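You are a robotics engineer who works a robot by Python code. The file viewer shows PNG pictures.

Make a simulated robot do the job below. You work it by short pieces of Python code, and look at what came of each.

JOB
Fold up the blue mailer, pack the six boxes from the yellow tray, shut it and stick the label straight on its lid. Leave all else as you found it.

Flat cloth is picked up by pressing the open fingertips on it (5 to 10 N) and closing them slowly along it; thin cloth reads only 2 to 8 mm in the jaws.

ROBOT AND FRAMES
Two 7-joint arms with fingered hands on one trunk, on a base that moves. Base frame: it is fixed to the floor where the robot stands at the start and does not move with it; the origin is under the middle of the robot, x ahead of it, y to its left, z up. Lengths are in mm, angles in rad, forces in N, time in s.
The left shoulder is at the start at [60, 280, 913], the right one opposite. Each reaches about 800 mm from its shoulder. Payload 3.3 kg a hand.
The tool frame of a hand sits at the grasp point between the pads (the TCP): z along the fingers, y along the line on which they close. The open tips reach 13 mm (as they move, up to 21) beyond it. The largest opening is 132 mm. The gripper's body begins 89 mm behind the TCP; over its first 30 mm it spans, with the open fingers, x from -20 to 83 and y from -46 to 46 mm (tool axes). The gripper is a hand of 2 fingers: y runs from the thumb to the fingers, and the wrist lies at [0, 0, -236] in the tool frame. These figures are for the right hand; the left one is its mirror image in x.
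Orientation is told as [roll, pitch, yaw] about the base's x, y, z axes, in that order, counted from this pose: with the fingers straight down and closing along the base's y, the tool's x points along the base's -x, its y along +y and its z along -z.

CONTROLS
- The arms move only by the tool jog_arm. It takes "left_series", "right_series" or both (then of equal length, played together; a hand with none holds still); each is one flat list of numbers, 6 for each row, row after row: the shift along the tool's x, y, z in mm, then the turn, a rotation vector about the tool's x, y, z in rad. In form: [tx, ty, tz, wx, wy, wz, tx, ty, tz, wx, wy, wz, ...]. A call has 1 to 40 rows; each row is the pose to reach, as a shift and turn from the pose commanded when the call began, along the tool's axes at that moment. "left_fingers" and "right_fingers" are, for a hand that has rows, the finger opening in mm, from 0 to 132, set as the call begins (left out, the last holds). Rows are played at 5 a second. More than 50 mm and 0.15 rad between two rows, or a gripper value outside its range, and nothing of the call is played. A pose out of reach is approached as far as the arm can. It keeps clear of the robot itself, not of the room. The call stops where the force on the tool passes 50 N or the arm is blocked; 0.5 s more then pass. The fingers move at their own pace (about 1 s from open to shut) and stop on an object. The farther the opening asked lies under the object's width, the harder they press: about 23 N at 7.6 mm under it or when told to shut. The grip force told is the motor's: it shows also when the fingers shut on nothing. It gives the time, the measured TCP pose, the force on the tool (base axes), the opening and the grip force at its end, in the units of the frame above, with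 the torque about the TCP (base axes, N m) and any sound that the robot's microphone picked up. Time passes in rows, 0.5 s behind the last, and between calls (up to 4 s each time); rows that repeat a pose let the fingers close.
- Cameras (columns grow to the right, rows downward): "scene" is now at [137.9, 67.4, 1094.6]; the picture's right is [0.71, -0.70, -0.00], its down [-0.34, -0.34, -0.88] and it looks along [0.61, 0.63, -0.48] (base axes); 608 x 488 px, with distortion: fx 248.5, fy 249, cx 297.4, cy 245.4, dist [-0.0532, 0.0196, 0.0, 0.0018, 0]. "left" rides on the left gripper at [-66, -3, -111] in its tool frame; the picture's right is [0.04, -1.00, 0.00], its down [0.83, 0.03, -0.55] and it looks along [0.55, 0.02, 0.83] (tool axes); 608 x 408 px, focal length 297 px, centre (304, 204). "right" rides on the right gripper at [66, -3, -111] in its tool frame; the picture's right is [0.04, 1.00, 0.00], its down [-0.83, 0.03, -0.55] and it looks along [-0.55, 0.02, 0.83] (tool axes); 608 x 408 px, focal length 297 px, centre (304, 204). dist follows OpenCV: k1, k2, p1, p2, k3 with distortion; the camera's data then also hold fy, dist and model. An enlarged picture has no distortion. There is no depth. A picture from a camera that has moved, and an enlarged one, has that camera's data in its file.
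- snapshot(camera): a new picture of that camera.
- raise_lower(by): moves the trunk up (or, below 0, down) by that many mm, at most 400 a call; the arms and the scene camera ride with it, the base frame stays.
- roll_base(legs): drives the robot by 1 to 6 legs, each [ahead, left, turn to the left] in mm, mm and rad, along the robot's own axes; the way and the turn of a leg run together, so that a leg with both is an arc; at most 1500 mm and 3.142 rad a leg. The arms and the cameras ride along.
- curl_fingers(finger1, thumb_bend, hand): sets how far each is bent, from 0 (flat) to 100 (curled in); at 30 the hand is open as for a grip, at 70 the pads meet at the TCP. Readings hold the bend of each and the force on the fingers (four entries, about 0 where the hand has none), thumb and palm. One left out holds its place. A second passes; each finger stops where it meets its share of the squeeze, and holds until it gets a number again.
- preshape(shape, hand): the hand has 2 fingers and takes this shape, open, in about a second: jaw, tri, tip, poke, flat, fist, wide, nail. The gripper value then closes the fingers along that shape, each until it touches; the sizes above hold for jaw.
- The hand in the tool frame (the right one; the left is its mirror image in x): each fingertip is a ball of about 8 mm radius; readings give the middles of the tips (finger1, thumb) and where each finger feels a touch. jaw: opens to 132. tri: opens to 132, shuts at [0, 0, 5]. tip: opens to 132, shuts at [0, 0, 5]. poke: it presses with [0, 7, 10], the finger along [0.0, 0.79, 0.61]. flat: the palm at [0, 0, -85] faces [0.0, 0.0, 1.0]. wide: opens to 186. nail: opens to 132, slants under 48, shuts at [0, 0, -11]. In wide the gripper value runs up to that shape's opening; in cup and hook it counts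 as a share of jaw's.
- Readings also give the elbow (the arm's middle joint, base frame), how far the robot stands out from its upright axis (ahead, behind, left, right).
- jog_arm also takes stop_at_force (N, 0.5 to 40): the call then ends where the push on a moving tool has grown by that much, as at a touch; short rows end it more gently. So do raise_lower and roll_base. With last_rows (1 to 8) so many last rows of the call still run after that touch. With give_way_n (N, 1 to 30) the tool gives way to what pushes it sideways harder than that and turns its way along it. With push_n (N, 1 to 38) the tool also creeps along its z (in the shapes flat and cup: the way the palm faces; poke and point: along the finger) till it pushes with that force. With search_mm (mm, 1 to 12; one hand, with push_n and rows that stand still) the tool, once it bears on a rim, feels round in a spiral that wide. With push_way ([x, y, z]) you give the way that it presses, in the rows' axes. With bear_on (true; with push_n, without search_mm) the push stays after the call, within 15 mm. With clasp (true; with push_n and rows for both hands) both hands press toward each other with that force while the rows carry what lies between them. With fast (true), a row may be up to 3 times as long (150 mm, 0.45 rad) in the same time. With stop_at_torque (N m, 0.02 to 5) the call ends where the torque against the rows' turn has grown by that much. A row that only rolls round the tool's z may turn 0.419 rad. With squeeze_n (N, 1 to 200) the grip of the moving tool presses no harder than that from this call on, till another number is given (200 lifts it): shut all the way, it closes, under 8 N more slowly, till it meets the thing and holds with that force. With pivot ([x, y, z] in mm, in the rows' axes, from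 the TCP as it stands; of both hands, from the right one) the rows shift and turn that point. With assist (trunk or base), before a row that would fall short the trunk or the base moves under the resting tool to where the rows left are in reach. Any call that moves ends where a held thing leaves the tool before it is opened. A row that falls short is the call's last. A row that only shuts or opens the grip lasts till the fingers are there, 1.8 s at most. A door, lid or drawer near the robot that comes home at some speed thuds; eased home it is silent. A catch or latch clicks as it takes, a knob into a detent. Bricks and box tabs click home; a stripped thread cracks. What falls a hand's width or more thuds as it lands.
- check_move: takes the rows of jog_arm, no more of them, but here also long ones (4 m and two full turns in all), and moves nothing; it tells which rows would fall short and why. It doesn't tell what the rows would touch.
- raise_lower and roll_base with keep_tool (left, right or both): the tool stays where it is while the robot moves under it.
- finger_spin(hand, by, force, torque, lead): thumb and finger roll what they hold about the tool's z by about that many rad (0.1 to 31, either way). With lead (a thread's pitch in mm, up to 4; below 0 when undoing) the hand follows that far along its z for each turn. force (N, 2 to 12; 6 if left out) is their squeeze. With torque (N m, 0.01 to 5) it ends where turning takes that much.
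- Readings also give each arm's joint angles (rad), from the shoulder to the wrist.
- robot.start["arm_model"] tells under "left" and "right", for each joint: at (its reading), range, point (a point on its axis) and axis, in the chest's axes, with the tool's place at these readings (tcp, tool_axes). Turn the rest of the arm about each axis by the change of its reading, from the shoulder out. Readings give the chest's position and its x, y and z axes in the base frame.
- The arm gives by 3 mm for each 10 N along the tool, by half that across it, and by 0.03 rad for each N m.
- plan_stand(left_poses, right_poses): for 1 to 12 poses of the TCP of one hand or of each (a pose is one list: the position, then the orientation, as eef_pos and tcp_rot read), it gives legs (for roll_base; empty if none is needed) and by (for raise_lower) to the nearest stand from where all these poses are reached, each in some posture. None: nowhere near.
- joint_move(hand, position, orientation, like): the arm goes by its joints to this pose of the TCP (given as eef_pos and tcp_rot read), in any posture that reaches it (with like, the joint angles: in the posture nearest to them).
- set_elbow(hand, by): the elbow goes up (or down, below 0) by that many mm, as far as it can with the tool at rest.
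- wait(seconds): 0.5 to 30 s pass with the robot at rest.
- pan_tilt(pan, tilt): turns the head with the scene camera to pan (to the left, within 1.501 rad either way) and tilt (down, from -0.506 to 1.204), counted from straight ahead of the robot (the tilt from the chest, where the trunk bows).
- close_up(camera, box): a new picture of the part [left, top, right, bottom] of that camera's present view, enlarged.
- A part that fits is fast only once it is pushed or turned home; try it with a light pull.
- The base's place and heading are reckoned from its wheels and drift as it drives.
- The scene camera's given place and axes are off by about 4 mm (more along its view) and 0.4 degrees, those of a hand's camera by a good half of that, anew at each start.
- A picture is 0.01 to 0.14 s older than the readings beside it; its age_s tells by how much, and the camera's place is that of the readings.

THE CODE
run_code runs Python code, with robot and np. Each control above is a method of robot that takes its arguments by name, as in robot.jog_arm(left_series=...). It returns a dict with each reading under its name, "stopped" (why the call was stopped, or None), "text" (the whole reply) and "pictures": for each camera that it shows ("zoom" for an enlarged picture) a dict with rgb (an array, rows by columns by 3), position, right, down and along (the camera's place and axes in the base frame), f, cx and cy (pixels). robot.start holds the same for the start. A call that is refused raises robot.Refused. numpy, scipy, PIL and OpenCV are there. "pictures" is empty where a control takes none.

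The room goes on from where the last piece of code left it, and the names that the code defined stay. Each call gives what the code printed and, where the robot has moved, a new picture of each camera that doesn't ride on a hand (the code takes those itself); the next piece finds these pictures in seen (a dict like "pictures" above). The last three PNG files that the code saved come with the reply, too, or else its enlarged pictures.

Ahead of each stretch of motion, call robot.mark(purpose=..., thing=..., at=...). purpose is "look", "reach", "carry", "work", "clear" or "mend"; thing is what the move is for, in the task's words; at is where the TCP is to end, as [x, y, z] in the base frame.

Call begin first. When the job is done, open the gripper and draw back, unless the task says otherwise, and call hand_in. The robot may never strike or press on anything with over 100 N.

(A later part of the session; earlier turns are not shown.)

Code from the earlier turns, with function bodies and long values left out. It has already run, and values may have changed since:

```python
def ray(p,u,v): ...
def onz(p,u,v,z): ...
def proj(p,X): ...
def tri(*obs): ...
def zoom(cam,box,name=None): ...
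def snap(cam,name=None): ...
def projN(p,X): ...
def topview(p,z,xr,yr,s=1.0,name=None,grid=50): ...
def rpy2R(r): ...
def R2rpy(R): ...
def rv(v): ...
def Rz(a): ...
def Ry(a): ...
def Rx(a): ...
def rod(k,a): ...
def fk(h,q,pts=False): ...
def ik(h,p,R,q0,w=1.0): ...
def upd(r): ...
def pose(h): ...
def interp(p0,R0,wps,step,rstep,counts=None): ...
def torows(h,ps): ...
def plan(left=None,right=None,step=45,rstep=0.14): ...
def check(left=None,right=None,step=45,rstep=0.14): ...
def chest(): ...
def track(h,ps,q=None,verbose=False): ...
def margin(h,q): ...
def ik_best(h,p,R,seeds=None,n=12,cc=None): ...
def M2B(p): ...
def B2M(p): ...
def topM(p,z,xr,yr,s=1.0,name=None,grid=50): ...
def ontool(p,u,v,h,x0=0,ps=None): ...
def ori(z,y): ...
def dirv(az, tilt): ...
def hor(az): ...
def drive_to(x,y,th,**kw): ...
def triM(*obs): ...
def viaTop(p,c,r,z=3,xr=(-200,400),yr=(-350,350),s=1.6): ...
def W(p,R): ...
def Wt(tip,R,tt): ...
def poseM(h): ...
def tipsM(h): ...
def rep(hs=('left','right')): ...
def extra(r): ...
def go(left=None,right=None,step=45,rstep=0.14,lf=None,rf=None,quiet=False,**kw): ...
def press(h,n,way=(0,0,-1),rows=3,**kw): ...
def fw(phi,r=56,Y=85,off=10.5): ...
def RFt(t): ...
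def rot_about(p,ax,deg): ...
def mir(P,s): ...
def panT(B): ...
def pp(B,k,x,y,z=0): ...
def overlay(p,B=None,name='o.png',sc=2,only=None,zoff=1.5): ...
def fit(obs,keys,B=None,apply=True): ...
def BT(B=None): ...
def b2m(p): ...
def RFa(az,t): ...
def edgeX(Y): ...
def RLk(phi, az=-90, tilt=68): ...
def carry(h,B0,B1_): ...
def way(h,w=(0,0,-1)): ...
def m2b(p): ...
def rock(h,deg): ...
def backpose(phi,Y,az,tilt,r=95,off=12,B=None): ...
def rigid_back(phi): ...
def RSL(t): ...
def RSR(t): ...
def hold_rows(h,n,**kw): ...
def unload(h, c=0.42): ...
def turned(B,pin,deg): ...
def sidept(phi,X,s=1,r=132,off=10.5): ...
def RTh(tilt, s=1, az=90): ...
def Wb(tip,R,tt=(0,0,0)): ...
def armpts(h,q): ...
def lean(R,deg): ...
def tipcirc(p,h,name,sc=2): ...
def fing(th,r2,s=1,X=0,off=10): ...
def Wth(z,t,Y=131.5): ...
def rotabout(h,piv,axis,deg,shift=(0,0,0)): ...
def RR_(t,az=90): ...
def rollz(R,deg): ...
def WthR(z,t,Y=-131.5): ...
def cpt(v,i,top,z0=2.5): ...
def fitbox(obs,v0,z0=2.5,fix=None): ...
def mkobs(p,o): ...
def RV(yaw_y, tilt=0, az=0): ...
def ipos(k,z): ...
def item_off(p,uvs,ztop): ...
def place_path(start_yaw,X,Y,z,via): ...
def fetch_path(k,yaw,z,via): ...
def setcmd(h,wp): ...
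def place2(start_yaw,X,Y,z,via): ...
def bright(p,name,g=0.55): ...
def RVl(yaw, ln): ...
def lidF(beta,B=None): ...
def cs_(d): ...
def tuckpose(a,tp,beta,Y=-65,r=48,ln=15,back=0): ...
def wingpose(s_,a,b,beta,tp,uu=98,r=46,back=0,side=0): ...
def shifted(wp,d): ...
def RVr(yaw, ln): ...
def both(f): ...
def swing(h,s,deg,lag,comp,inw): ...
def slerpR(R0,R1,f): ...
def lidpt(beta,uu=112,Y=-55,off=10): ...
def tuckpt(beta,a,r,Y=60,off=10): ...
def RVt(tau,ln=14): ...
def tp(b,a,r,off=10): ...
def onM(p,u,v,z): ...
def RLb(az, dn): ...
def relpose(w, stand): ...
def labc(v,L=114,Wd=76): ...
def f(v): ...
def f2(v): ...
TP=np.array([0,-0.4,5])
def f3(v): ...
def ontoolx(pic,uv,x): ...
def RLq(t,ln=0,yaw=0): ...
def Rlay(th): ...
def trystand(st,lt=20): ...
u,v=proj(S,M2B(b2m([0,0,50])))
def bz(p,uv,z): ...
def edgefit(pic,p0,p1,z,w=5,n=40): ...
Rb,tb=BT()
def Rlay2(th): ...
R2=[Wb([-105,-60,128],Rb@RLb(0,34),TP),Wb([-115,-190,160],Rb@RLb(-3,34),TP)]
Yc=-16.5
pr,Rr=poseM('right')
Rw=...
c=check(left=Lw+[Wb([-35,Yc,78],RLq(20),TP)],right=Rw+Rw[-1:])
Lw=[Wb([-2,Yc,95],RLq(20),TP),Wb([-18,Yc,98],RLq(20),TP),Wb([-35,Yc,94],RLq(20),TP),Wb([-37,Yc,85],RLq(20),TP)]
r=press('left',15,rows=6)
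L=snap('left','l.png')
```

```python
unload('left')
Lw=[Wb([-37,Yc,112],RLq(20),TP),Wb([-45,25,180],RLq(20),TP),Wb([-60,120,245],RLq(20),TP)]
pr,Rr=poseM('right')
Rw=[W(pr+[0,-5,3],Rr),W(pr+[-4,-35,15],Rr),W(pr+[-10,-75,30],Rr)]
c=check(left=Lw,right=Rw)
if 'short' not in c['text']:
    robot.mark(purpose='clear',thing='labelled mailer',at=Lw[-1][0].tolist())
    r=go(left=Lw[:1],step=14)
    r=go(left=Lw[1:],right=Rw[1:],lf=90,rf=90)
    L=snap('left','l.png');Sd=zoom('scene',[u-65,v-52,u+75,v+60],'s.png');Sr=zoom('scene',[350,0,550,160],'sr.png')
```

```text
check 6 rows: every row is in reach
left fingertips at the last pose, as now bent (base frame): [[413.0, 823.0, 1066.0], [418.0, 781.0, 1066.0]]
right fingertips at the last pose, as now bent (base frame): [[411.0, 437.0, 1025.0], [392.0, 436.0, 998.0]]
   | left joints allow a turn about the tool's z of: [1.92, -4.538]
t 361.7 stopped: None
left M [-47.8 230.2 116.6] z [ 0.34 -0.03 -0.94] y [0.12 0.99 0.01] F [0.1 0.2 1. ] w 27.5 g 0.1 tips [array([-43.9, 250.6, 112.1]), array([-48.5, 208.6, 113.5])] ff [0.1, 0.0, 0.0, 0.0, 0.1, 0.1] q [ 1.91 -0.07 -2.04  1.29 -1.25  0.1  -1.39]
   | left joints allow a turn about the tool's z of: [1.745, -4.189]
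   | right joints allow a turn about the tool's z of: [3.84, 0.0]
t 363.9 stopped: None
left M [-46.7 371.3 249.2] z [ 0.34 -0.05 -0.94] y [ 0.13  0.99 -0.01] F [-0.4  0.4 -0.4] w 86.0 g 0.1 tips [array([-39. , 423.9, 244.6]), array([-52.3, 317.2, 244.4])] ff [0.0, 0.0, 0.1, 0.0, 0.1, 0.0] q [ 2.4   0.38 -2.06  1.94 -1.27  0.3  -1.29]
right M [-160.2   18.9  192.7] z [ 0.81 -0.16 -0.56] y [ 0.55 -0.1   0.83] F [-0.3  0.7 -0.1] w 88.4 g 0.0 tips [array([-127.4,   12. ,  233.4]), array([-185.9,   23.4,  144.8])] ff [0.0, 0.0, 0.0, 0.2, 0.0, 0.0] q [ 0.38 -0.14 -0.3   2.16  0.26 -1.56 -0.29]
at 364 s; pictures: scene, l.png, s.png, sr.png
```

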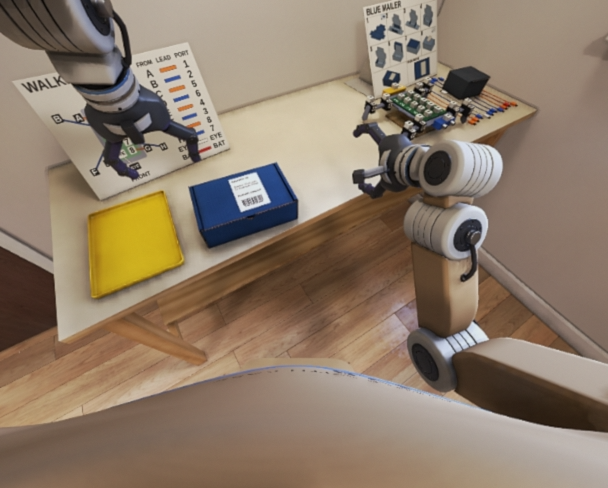

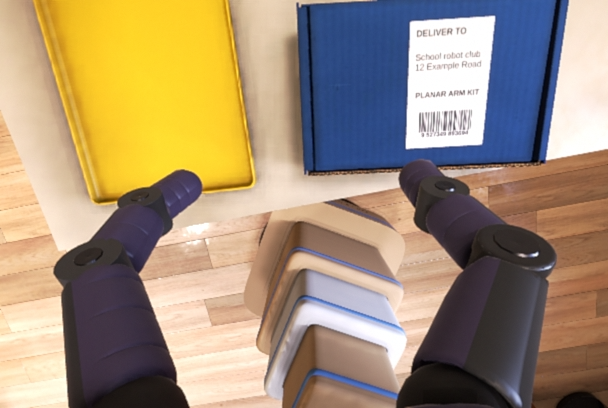

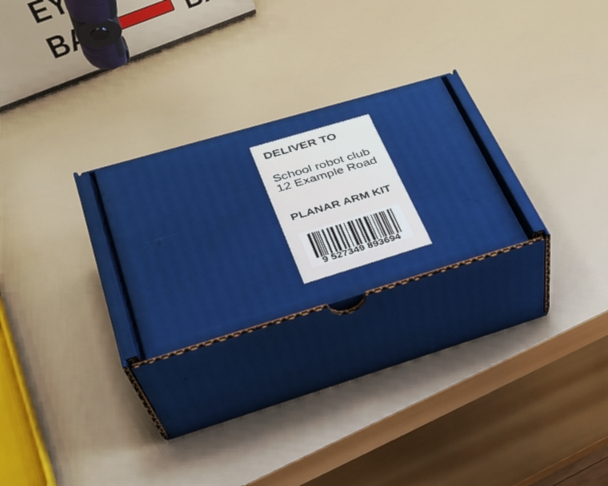

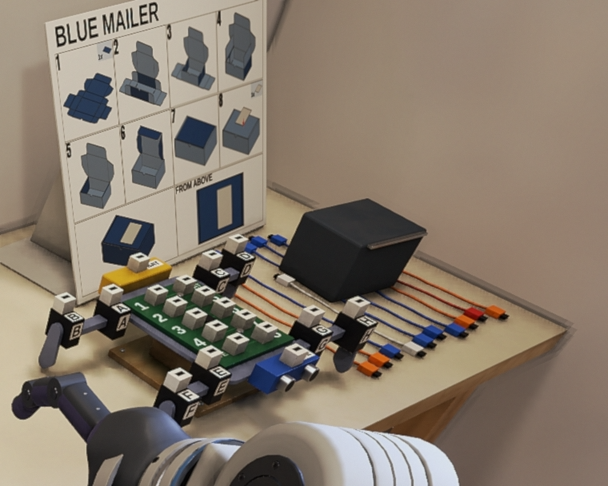

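```python
Lz=zoom('left',[290,0,580,195],'lz.png')
def uvz(pb): return proj(Lz,M2B(b2m(pb)))
C=[bz(L,uv,74.5) for uv in [(410,21),(495,16),(483,145),(406,149)]];print(C)
def ef(a,b,z,w=6): return edgefit(Lz,uvz(a),uvz(b),z,w=w)
lerp=lambda a,b,t:a+(b-a)*t
for n,(i,j) in dict(far=(0,1),right=(1,2),near=(2,3),left=(3,0)).items(): print(n,ef(lerp(C[i],C[j],.08),lerp(C[i],C[j],.92),74.5))
print('box left side',edgefit(L,(297,12),(304,165),74,w=3),'box right side',edgefit(L,(568,8),(546,155),74,w=3))
Sq=[bz(Sd,uv,74.5) for uv in [(250,147.5),(368,114),(432,243.5),(303.5,283)]];Bq=[bz(Sd,uv,74) for uv in [(74,174),(456,69),(550,236),(123,367)]]
an=lambda a,b:round((np.degrees(np.arctan2(b[1]-a[1],b[0]-a[0]))+45)%90-45,2)
print('scene label',Sq,[an(Sq[i],Sq[(i+1)%4]) for i in range(4)]);print('scene box',Bq,[an(Bq[i],Bq[(i+1)%4]) for i in range(4)])
for n,a,b in [('label far left',(250,147.5),(410,21)),('label near left',(303.5,283),(406,149)),('label near right',(432,243.5),(483,145)),('label far right',(368,114),(495,16))]: print(n,triM((Sd,*a),(L,*b)))
print('front corners M',b2m([-79,121,0]).round(0),b2m([-79,-121,0]).round(0),'table edge',onM(Sd,250,486,0),onM(Sd,607,303,0))
```

```text
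[array([59.9, 22.9, 74.5]), array([ 60.5, -53.3,  74.5]), array([-53.8, -53.7,  74.5]), array([-54.5,  22.2,  74.5])]
far (array([ 60.2, -15.2,  74.5]), np.float64(0.72))
right (array([  4.7, -52.9,  74.5]), np.float64(-0.35))
near (array([-53.5, -15.7,  74.5]), np.float64(0.77))
left (array([ 4. , 22.7, 74.5]), np.float64(0.11))
box left side (array([  5.5, 125.5,  74. ]), np.float64(0.03)) box right side (array([   1.2, -117.2,   74. ]), np.float64(0.01))
scene label [array([60.6, 19. , 74.5]), array([ 61. , -56.3,  74.5]), array([-56.2, -56.7,  74.5]), array([-55.9,  18.8,  74.5])] [np.float64(0.3), np.float64(0.2), np.float64(-0.23), np.float64(0.1)]
scene box [array([ 80.2, 121.6,  74. ]), array([  80. , -121.9,   74. ]), array([ -76.8, -120.9,   74. ]), array([-73.9, 122.1,  74. ])] [np.float64(-0.05), np.float64(-0.37), np.float64(-0.68), np.float64(-0.19)]
label far left (array([ 58.8, 253.6,  73. ]), [1.8, 1.8])
label near left (array([-55.8, 267.3,  72. ]), [1.4, 1.4])
label near right (array([-64.8, 191.3,  71.1]), [0.9, 0.9])
label far right (array([ 49.8, 178.1,  73. ]), [1.2, 1.2])
front corners M [-68. 371.   0.] [-98. 130.   0.] table edge [-115.7  339.6    0. ] [-104.3   93.     0. ]
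at 364 s; pictures: lz.png
```

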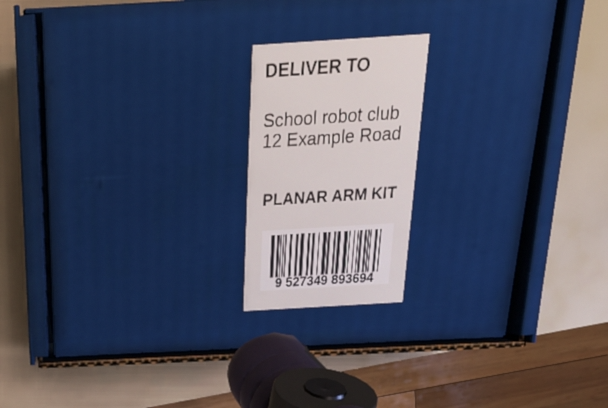

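Request:
hand_in()

```text
Handed in.
```

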